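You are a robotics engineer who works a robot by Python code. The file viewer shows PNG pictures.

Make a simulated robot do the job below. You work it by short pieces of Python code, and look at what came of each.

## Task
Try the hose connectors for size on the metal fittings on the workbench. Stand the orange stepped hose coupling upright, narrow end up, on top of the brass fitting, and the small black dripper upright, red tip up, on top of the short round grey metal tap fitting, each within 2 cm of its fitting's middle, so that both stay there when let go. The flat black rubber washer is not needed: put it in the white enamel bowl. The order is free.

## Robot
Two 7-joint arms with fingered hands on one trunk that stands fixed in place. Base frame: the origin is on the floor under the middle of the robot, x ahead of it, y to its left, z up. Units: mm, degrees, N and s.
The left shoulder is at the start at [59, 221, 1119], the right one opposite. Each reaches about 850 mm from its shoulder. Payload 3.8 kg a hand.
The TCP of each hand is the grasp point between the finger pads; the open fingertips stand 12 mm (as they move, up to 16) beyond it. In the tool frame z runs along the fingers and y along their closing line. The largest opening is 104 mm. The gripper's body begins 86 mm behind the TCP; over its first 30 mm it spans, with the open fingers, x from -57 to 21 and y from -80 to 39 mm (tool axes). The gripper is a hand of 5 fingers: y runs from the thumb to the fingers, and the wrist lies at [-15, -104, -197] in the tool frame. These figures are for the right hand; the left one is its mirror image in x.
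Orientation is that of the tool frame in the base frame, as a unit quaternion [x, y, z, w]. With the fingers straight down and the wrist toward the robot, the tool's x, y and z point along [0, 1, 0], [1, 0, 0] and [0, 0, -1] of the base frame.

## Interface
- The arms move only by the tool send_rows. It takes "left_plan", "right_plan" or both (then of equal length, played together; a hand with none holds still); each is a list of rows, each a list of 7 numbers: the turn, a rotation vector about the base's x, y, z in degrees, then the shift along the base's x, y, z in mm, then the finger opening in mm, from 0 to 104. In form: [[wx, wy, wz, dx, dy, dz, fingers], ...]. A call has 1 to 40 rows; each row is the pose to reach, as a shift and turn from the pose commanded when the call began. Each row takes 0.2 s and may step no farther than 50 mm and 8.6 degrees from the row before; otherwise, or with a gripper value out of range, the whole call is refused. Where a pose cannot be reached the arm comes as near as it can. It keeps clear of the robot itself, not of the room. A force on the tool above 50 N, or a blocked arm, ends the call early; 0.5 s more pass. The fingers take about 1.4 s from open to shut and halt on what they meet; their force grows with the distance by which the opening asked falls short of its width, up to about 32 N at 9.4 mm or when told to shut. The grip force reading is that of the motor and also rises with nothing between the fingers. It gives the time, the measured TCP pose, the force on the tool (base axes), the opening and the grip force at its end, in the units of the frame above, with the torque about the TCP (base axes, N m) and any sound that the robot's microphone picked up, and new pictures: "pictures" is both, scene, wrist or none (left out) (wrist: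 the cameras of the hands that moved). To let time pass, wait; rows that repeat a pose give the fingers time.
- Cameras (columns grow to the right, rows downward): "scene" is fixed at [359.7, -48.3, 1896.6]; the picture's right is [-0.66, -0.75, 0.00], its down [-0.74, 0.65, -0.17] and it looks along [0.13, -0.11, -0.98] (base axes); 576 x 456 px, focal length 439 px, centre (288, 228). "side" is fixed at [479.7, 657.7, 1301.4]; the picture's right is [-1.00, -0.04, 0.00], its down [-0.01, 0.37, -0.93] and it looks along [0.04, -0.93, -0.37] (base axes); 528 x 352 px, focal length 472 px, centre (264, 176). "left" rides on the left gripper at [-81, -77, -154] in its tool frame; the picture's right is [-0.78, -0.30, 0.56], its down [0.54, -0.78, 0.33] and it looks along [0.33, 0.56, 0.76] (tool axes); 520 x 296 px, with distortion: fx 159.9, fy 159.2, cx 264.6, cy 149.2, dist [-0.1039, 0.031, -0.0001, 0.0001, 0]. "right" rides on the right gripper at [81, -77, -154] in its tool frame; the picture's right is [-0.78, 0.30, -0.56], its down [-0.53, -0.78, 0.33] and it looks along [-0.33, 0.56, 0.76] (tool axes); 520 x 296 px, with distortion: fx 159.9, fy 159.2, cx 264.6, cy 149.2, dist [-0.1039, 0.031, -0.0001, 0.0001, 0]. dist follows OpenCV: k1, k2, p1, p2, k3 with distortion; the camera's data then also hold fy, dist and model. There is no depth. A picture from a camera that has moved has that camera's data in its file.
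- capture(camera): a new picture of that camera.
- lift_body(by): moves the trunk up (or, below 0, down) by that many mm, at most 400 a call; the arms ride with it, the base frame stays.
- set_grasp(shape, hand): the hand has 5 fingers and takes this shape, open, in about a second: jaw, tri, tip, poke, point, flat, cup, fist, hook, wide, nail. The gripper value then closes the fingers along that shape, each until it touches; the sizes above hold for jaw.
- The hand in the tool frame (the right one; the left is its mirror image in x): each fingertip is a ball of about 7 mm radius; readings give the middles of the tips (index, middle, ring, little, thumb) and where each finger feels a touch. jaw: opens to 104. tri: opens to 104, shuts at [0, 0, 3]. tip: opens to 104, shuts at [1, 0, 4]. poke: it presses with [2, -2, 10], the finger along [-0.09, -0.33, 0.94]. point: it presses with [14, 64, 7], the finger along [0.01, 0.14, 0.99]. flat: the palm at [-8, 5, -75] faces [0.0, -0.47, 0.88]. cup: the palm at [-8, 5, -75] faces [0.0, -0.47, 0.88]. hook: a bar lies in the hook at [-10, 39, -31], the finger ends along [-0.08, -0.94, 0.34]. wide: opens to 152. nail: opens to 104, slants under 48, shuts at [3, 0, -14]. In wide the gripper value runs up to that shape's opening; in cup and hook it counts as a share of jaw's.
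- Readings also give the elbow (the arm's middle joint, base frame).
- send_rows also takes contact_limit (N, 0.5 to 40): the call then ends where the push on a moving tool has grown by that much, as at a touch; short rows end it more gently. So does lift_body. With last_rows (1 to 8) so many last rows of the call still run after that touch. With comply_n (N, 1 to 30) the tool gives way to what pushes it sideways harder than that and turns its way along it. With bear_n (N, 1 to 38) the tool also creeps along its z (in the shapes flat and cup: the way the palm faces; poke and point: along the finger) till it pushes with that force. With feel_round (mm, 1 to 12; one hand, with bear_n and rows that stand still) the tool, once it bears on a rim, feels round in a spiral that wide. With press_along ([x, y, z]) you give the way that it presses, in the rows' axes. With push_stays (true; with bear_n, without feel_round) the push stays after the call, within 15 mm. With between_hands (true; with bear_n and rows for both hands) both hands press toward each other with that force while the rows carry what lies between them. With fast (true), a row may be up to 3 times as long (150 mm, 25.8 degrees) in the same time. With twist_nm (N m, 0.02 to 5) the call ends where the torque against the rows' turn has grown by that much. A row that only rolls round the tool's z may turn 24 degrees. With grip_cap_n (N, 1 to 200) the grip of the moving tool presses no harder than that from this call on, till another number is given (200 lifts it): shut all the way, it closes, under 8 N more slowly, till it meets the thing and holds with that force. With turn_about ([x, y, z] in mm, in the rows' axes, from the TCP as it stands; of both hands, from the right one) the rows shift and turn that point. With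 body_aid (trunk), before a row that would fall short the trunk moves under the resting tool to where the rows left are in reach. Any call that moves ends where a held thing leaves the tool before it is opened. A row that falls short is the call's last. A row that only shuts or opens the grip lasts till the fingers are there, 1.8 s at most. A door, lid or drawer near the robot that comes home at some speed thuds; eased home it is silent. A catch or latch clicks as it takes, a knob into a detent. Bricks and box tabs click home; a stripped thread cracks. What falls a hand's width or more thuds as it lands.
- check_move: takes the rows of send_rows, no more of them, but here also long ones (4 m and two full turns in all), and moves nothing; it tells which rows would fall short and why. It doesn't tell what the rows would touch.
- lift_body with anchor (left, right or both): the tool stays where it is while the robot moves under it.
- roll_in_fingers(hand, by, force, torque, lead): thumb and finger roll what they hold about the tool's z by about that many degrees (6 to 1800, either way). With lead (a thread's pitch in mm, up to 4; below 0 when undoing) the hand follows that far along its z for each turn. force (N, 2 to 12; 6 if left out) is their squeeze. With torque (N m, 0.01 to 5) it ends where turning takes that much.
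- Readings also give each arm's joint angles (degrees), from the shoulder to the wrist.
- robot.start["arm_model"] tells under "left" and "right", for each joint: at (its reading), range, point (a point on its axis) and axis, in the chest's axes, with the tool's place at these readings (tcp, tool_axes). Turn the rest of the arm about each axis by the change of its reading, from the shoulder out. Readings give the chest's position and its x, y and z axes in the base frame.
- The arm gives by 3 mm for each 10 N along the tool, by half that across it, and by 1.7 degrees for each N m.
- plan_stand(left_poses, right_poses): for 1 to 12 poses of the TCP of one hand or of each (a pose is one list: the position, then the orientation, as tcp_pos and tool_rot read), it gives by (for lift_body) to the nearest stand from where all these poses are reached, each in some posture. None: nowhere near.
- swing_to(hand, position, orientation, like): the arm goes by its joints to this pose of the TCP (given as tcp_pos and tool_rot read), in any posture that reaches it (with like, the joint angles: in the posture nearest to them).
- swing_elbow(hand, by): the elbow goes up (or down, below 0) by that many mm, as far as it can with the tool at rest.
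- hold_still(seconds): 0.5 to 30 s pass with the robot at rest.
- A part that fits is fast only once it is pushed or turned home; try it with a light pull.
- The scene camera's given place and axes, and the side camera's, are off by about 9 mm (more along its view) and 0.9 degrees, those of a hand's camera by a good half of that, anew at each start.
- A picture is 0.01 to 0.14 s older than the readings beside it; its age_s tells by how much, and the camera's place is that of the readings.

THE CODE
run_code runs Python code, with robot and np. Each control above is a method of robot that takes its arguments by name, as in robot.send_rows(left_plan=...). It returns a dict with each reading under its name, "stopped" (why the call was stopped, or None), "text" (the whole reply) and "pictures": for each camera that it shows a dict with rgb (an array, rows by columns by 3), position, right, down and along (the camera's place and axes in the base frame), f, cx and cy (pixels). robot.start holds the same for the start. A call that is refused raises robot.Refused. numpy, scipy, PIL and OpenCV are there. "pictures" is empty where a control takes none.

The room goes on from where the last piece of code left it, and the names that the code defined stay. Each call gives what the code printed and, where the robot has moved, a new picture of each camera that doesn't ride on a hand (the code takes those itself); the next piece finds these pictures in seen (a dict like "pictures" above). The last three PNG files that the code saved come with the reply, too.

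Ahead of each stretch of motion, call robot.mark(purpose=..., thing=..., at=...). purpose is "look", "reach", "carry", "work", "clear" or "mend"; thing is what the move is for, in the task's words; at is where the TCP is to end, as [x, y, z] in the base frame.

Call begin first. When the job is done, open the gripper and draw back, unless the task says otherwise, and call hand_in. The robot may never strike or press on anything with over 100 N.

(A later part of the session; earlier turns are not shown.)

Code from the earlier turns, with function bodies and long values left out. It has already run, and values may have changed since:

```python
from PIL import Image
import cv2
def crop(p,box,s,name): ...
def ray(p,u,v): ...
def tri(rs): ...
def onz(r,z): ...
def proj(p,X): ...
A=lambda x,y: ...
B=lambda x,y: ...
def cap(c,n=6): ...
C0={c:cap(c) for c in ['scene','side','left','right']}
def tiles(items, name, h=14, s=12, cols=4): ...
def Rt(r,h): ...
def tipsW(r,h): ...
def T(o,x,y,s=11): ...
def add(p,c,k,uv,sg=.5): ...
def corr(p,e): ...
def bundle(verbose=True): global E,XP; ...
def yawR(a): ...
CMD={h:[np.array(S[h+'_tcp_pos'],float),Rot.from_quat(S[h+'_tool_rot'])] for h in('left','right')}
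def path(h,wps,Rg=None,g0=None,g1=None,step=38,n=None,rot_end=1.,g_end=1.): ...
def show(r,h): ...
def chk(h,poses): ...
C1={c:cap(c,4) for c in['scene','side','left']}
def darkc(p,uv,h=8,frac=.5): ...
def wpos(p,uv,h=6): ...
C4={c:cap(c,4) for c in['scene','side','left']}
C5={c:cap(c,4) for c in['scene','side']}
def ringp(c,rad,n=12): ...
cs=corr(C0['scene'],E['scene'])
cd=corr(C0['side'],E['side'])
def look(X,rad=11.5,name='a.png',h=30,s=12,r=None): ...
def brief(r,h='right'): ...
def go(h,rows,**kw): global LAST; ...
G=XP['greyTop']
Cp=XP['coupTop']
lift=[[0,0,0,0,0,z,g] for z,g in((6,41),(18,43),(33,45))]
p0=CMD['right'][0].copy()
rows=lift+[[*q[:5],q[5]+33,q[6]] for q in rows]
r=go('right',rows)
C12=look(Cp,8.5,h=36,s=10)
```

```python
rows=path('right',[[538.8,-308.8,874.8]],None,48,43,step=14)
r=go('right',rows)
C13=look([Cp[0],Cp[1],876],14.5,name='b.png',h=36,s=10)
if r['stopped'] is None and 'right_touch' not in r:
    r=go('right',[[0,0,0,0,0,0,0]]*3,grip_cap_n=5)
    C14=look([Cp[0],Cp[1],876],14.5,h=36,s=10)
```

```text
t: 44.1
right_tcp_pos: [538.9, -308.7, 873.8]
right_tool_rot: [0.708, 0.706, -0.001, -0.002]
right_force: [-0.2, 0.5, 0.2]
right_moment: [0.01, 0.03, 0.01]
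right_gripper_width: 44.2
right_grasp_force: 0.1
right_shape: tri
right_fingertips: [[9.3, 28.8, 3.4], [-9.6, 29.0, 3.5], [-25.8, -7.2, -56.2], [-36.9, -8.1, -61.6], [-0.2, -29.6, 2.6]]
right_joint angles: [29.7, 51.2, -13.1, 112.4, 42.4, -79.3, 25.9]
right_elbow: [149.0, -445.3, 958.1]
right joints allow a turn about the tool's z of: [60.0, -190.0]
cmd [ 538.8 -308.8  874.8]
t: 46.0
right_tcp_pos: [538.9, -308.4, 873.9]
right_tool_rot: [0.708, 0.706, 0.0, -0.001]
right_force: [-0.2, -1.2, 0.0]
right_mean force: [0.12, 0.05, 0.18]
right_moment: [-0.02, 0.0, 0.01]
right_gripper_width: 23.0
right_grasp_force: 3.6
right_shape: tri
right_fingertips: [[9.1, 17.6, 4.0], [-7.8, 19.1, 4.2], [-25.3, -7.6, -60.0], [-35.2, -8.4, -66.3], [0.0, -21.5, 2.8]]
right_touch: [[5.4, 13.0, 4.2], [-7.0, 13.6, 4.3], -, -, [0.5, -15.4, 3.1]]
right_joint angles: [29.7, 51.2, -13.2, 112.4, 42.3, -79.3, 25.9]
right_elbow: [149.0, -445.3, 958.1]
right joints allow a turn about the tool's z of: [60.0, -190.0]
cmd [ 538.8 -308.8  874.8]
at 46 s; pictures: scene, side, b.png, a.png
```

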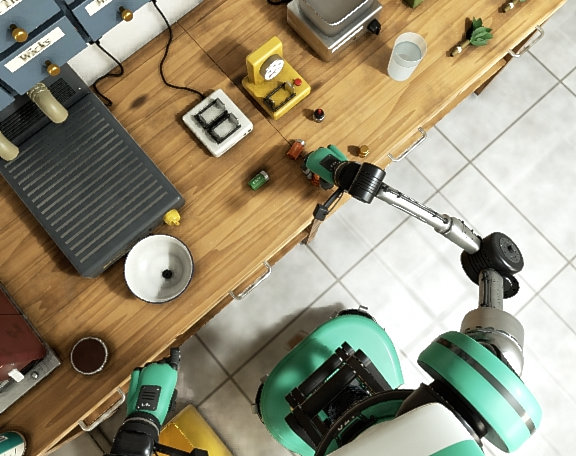

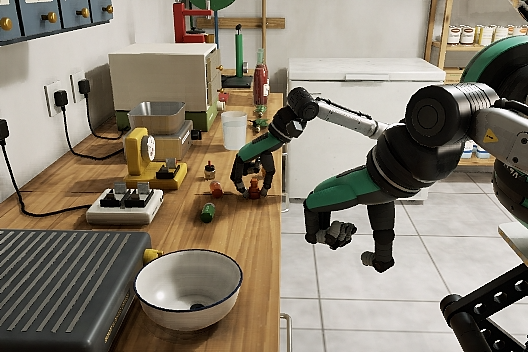

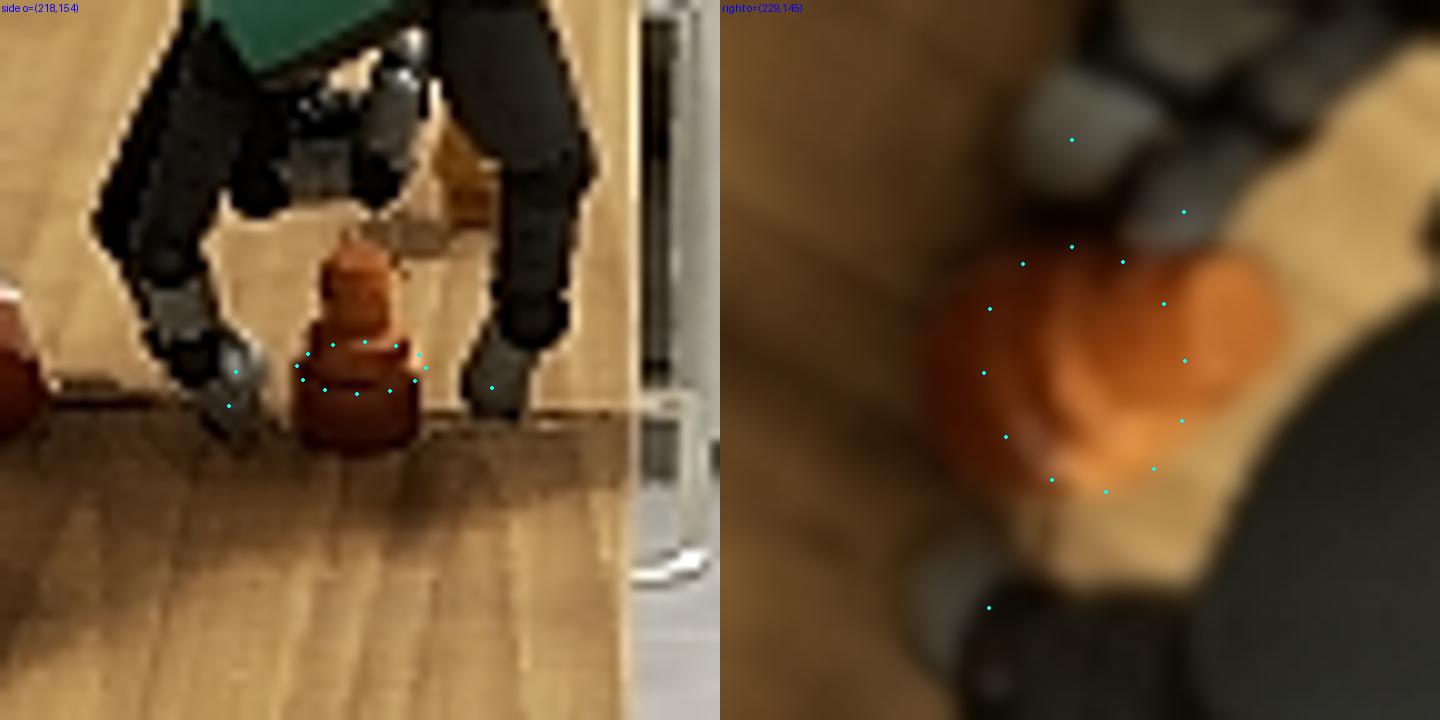

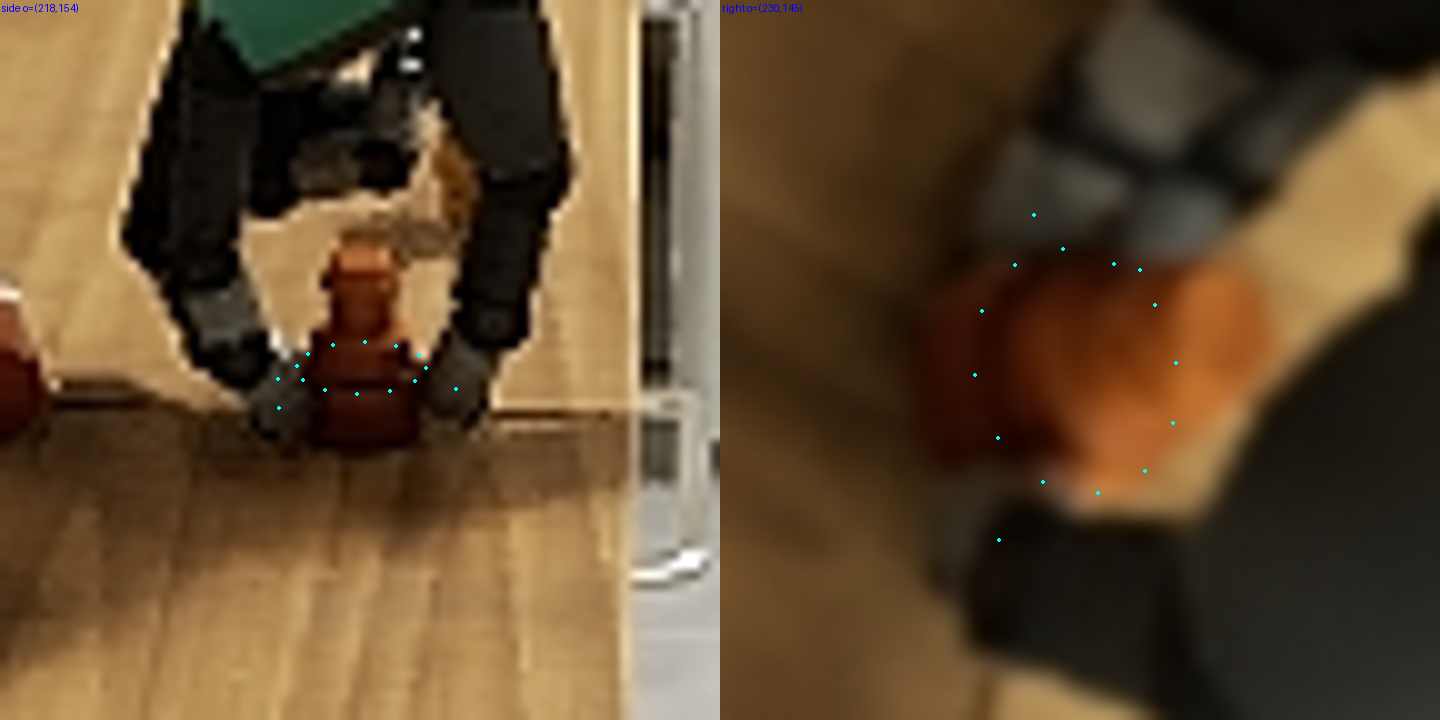

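```python
robot.mark(purpose='carry',thing='orange stepped hose coupling',at=[516,-434.6,907.5])
Bp=XP['brassTop']
lift=[[0,0,0,0,0,z,0] for z in(3,10,20)]
p0=CMD['right'][0].copy();CMD['right'][0]=p0+[0,0,20]
rows=path('right',[[535,-328,924],[524,-390,940],[Bp[0]+.5,Bp[1],929]],None,0,0,step=26)
CMD['right'][0]=p0
rows=lift+[[*q[:5],q[5]+20,0] for q in rows]
print(len(rows),robot.check_move(right_plan=rows)['text'])
r=go('right',rows)
C15=look(Bp,10.5,h=36,s=10);r15=r
```

```text
11 every row is in reach
right fingertips at the last pose, as now bent (base frame): [[534.0, -426.0, 925.0], [536.0, -443.0, 925.0], [510.0, -460.0, 989.0], [509.0, -471.0, 995.0], [496.0, -435.0, 926.0]]
t: 48.6
right_tcp_pos: [518.2, -434.7, 927.8]
right_tool_rot: [0.708, 0.706, 0.001, -0.002]
right_force: [-0.5, -1.0, 0.3]
right_moment: [-0.01, 0.03, -0.01]
right_gripper_width: 24.2
right_grasp_force: 4.8
right_shape: tri
right_fingertips: [[9.1, 17.6, 4.0], [-9.5, 18.2, 3.8], [-25.4, -5.4, -63.7], [-35.8, -6.4, -68.5], [0.0, -21.5, 2.8]]
right_touch: [[6.3, 11.9, 4.1], [-7.0, 14.0, 3.8], -, -, [-0.6, -15.0, 3.2]]
right_joint angles: [20.3, 61.0, 8.3, 105.4, 59.0, -78.7, 9.7]
right_elbow: [109.4, -479.7, 999.3]
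right joints allow a turn about the tool's z of: [170.0, -110.0]
cmd [ 516.3 -434.6  929. ]
at 49 s; pictures: scene, side, a.png
```

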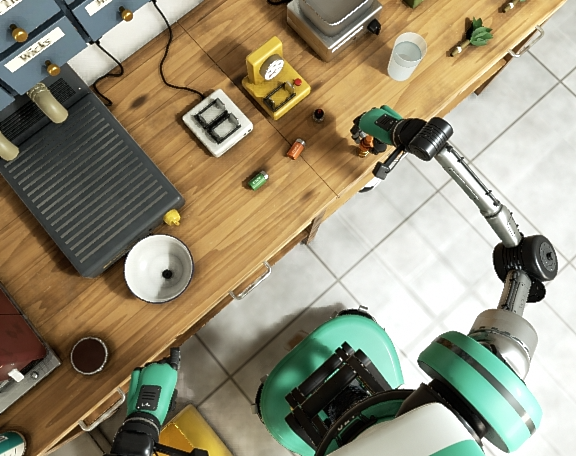

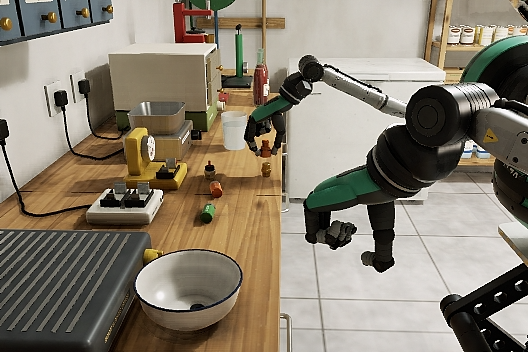

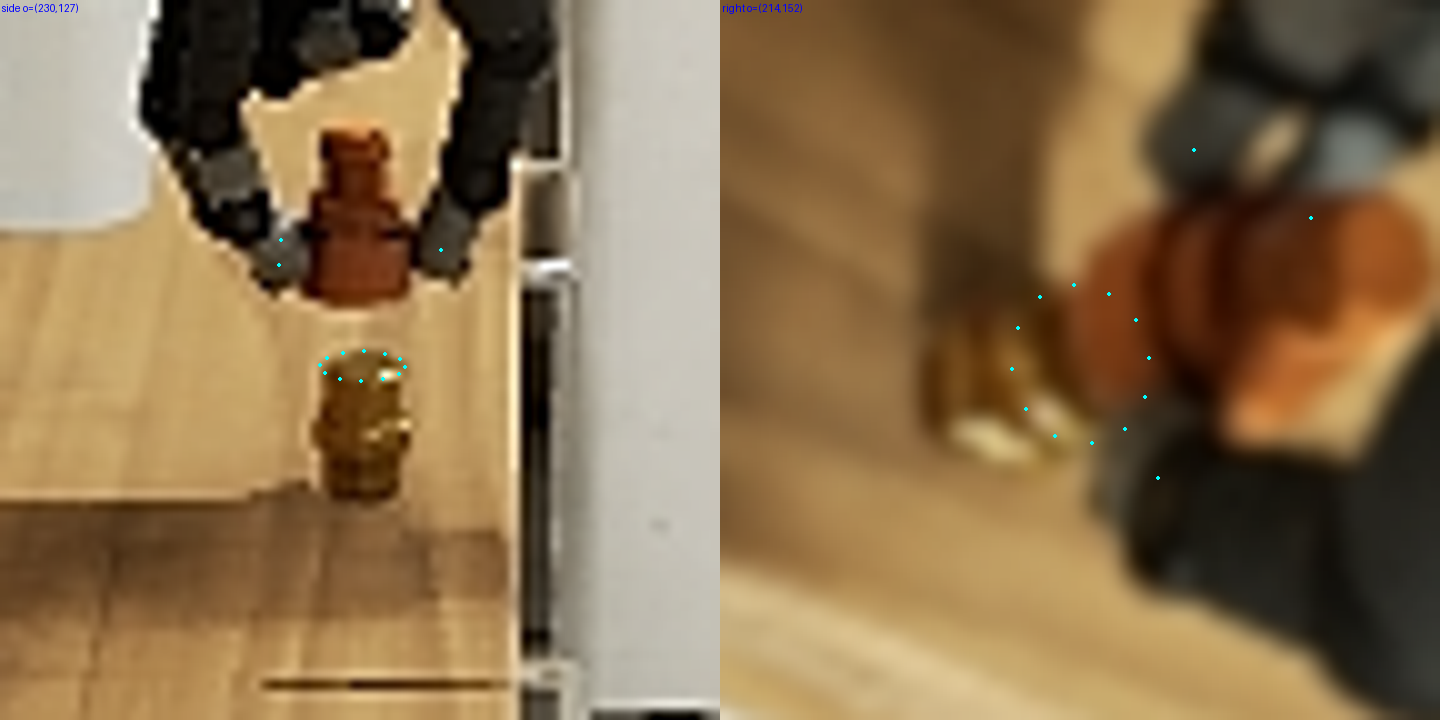

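```python
r=go('right',[[0,0,0,-.5,0,-z,0] for z in(5,10,14,17,18.5,20,21.2,22.4,23.6,24.8)],contact_limit=1.5)
C16=look(Bp,10.5,h=36,s=10)
```

```text
t: 50.9
right_tcp_pos: [515.8, -436.5, 907.5]
right_tool_rot: [0.708, 0.706, 0.0, -0.001]
right_force: [0.2, -0.5, 1.6]
right_moment: [0.0, 0.01, 0.0]
right_gripper_width: 24.4
right_grasp_force: 4.9
right_shape: tri
right_fingertips: [[8.0, 16.4, 3.5], [-8.3, 18.3, 4.3], [-24.6, -5.1, -63.7], [-36.6, -5.7, -69.5], [0.0, -21.5, 2.8]]
right_touch: [[5.5, 12.1, 3.4], [-5.6, 13.9, 3.6], -, -, [-1.6, -14.6, 2.5]]
right_joint angles: [17.0, 59.8, 9.2, 105.6, 57.7, -76.5, 9.1]
right_elbow: [103.3, -478.7, 992.6]
right joints allow a turn about the tool's z of: [80.0, -160.0]
stopped in row 9 (right hand): the force on the tool changed by as much as was asked; the commanded pose now lies on the row's line, as far along as the tool got
cmd [ 515.8 -436.5  907.5]
at 51 s; pictures: scene, side, a.png
```

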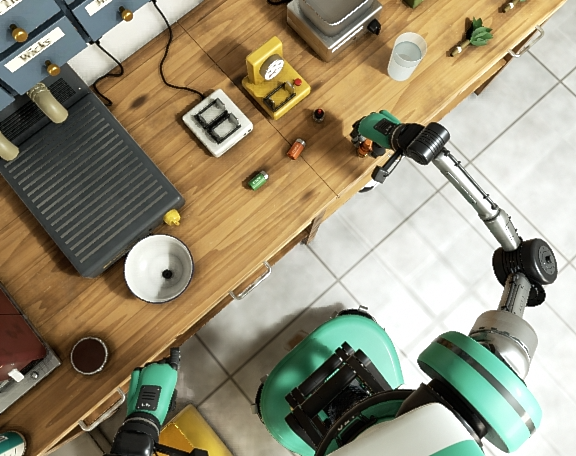

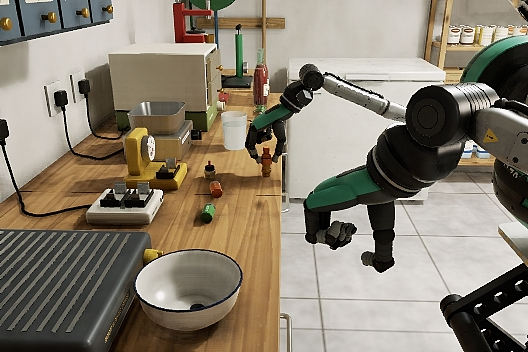

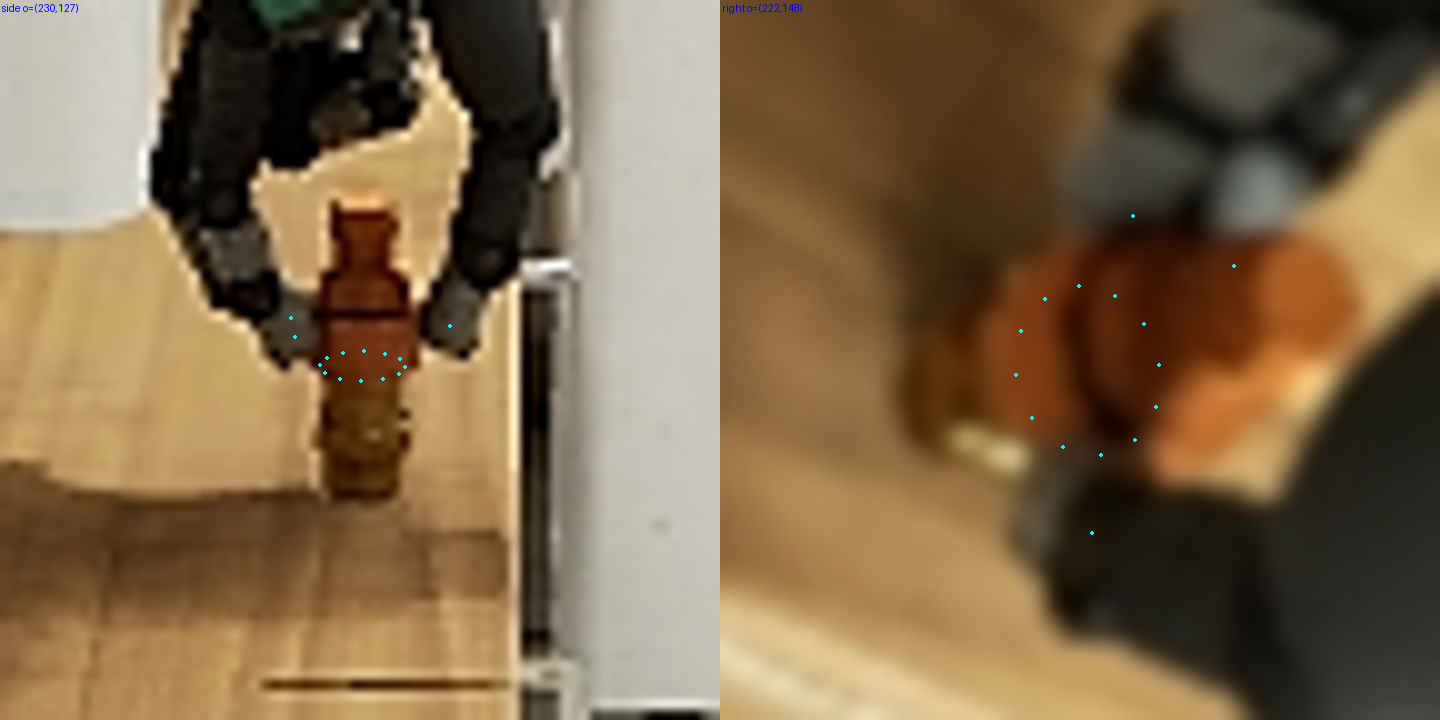

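```python
robot.mark(purpose='clear',thing='orange stepped hose coupling',at=[400,-450,1030])
r=go('right',[[0,0,0,0,0,0,g] for g in(29,38,52)])
C17=look(Bp,10.5,h=36,s=10)
```

```text
t: 52.9
right_tcp_pos: [515.9, -436.5, 907.1]
right_tool_rot: [0.708, 0.706, 0.0, -0.001]
right_force: [-0.5, -0.9, -0.1]
right_mean force: [-0.02, -0.13, 0.25]
right_moment: [0.0, 0.03, 0.03]
right_gripper_width: 51.4
right_grasp_force: 0.1
right_shape: tri
right_fingertips: [[9.5, 32.9, 4.0], [-8.9, 32.5, 4.0], [-25.3, -7.7, -56.0], [-36.2, -9.4, -62.3], [0.0, -33.7, 3.6]]
right_joint angles: [16.9, 59.8, 9.2, 105.5, 57.7, -76.5, 9.1]
right_elbow: [103.3, -478.7, 992.6]
right joints allow a turn about the tool's z of: [80.0, -160.0]
cmd [ 515.8 -436.5  907.5]
at 53 s; pictures: scene, side, a.png
```

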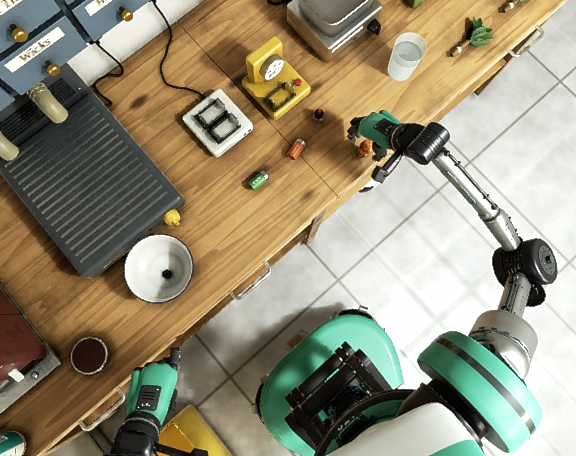

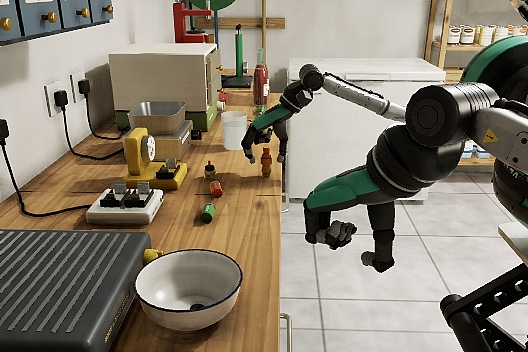

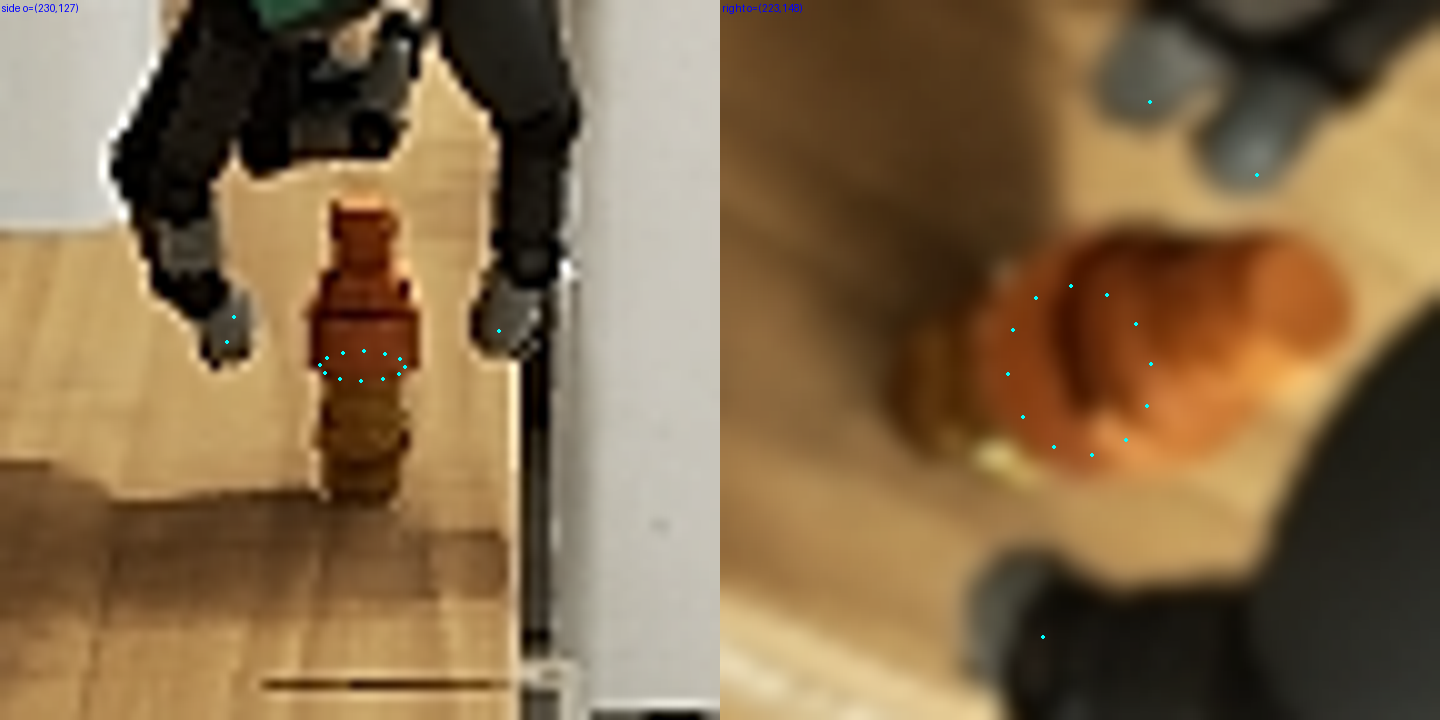

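```python
lift=[[0,0,0,0,0,z,g] for z,g in((6,54),(20,58),(38,63),(58,68))]
p0=CMD['right'][0].copy();CMD['right'][0]=p0+[0,0,58]
rows=path('right',[[500,-443,1005],[400,-490,1050]],None,68,104,step=40)
CMD['right'][0]=p0
rows=lift+[[*q[:5],q[5]+58,q[6]] for q in rows]
print(len(rows),robot.check_move(right_plan=rows)['text'])
r=go('right',rows)
CF={c:cap(c,4) for c in['scene','side','right']}
cr=corr(CF['right'],E['right'])
its=[]
for X,hh in((Bp,41.6),(G,23)):
    for c,q in(('scene',cs),('side',cd),('right',cr)):
        its.append((CF[c],proj(q,X),c,[proj(q,X),proj(q,X+[0,0,hh])]))
tiles(its,'a.png',h=22,s=10,cols=3)
d=np.abs(CF['scene']['rgb'].astype(int)-C0['scene']['rgb']).max(2)
Image.fromarray(np.clip(d*3,0,255).astype(np.uint8)).resize((d.shape[1]*2,d.shape[0]*2)).save('b.png')
```

```text
10 every row is in reach
right fingertips at the last pose, as now bent (base frame): [[433.0, -479.0, 1047.0], [433.0, -497.0, 1047.0], [393.0, -513.0, 1107.0], [391.0, -524.0, 1113.0], [366.0, -489.0, 1048.0]]
t: 55.3
right_tcp_pos: [398.3, -487.6, 1049.8]
right_tool_rot: [0.708, 0.706, 0.001, 0.0]
right_force: [-0.6, 0.4, -0.4]
right_moment: [0.01, 0.06, 0.0]
right_gripper_width: 97.5
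right_grasp_force: 0.1
right_shape: tri
right_fingertips: [[8.6, 57.5, 2.7], [-9.9, 60.3, 4.5], [-25.1, -7.9, -55.1], [-36.2, -9.4, -62.3], [0.2, -59.2, 0.9]]
right_joint angles: [10.0, 59.8, 45.6, 114.3, 69.7, -103.8, 1.6]
right_elbow: [78.4, -483.4, 1000.3]
right joints allow a turn about the tool's z of: [70.0, -80.0]
cmd [ 400. -490. 1050.]
at 59 s; pictures: scene, side, a.png, b.png
```

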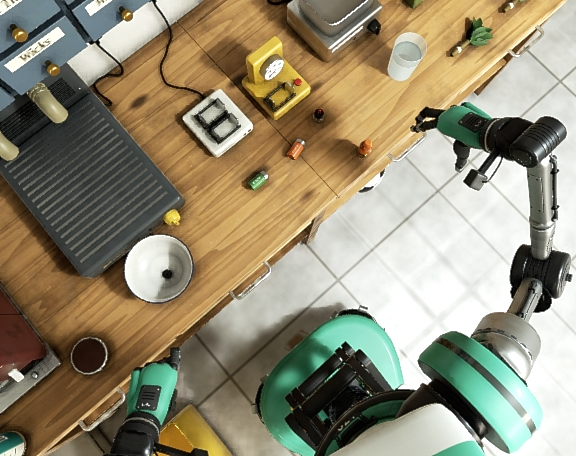

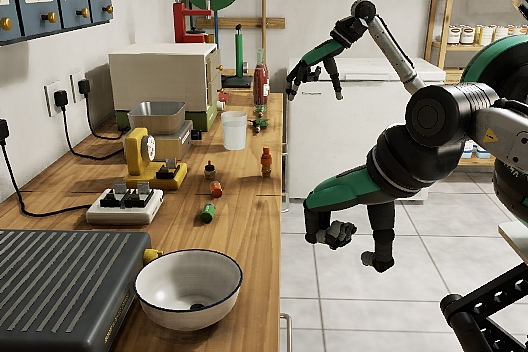

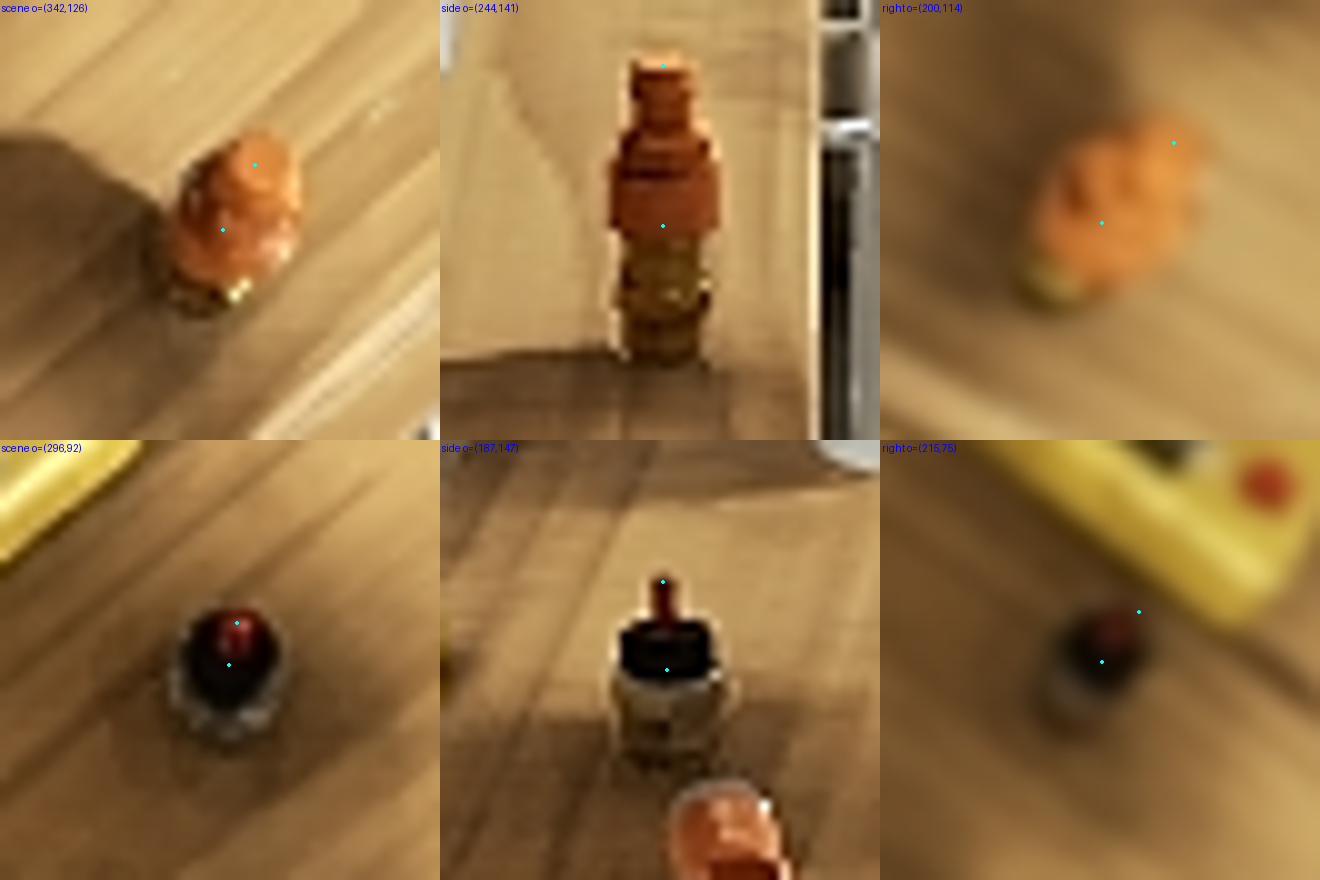

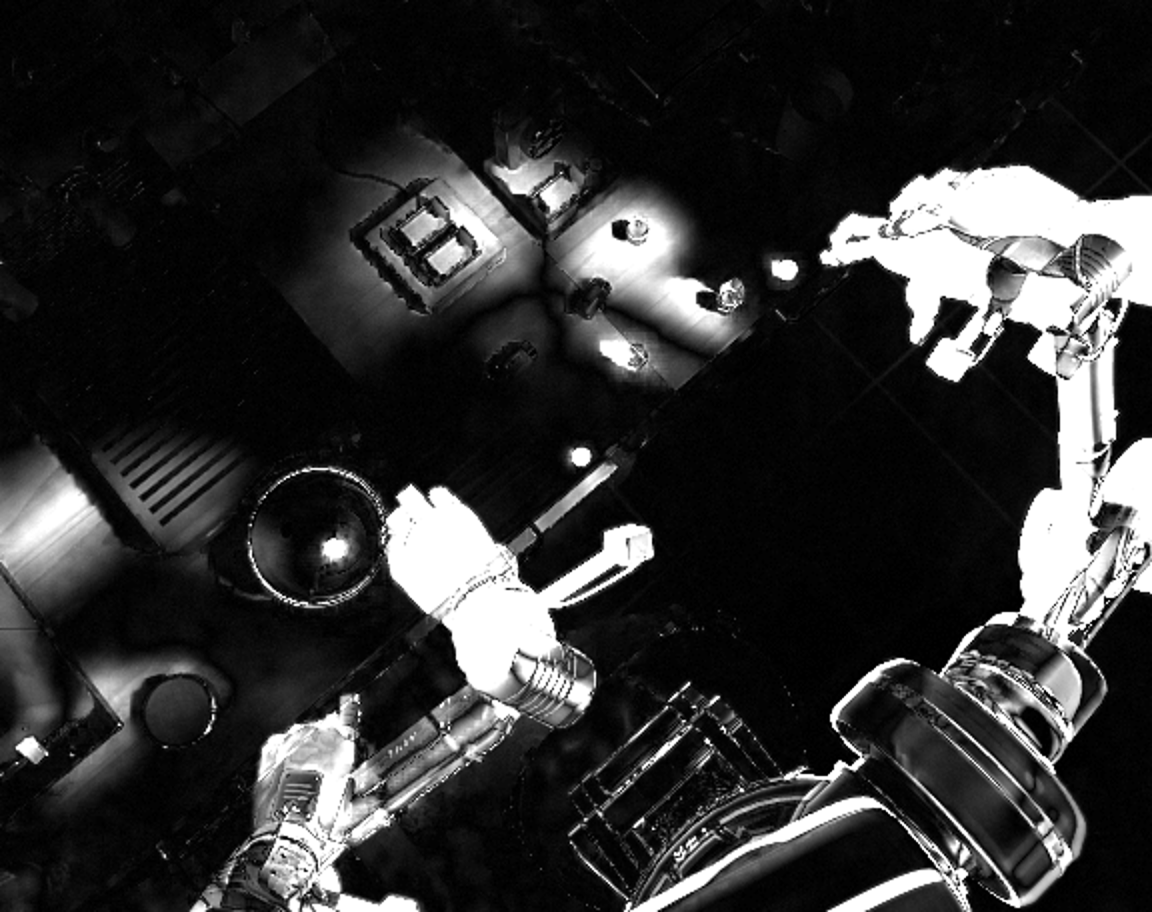

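```python
CG={c:cap(c,4) for c in['scene','side']}
ct=tri([ray(cs,*T((342,126),261,162,10)),ray(cd,*T((244,141),222,62,10))])[0]
dt=tri([ray(cs,*T((296,92),237,188,10)),ray(cd,*T((187,147),223,141,10))])[0]
print('coupling top - brass top',(ct-Bp).round(1),'dripper tip - grey top',(dt-G).round(1))
def bowlc(p):
    a=p['rgb'][225:312,115:200].astype(int);m=((a[...,2]>a[...,0]*.85)&(a.min(2)>105)).astype(np.uint8)
    c=max(cv2.findContours(m,cv2.RETR_EXTERNAL,cv2.CHAIN_APPROX_NONE)[0],key=cv2.contourArea);M=cv2.moments(cv2.convexHull(c))
    return onz(ray(cs,115+M['m10']/M['m00'],225+M['m01']/M['m00']),919)
print('bowl',bowlc(C1['scene']).round(1),bowlc(C4['scene']).round(1),bowlc(C5['scene']).round(1),bowlc(CG['scene']).round(1))
print('change since last picture',np.abs(CG['side']['rgb'][140:330,130:285].astype(int)-CF['side']['rgb'][140:330,130:285]).max())
crop(CG['side'],(120,130,310,340),5,'a.png')
```

```text
coupling top - brass top [-0.1 -1.2 42.3] dripper tip - grey top [-0.6  0.9 23.5]
bowl [606.5 101.8 919. ] [607.  101.8 919. ] [606.3 103.1 919. ] [606.3 103.2 919. ]
change since last picture 16
at 63 s; pictures: a.png
```

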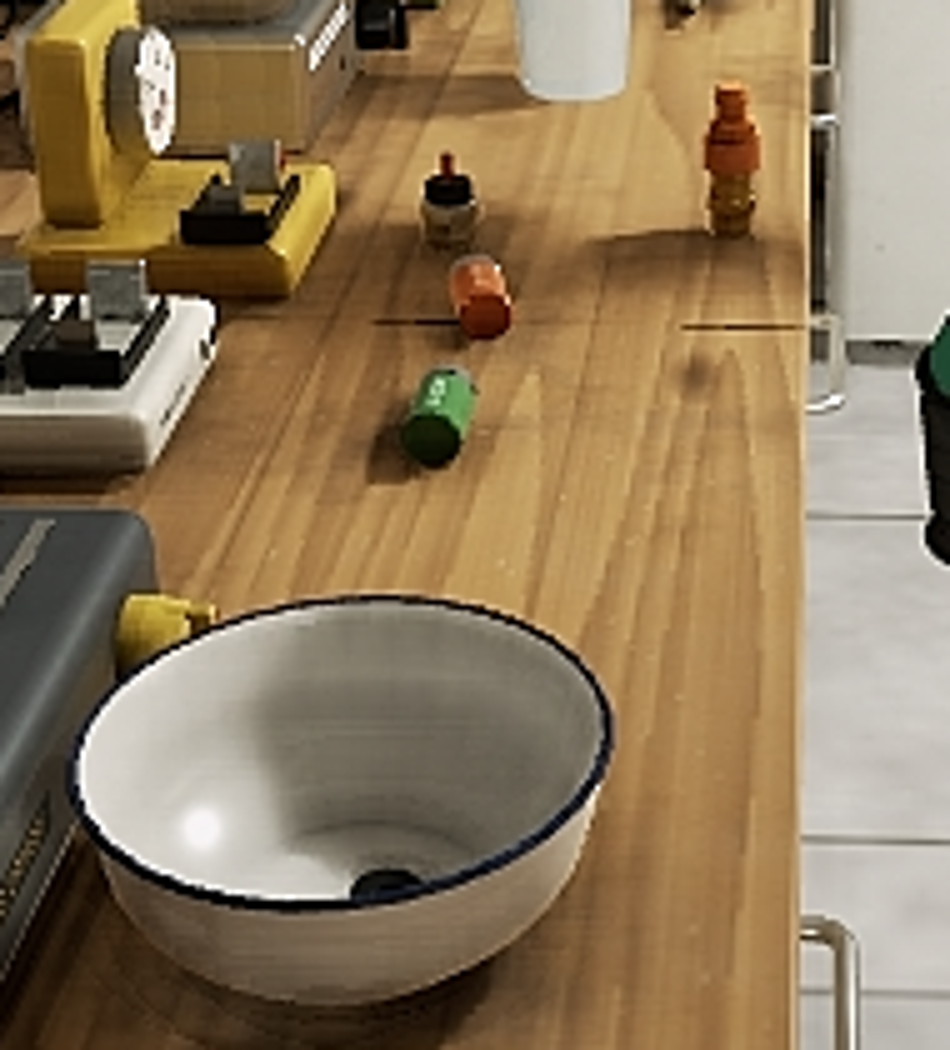

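Request:
hand_in()

```text
Handed in.
```

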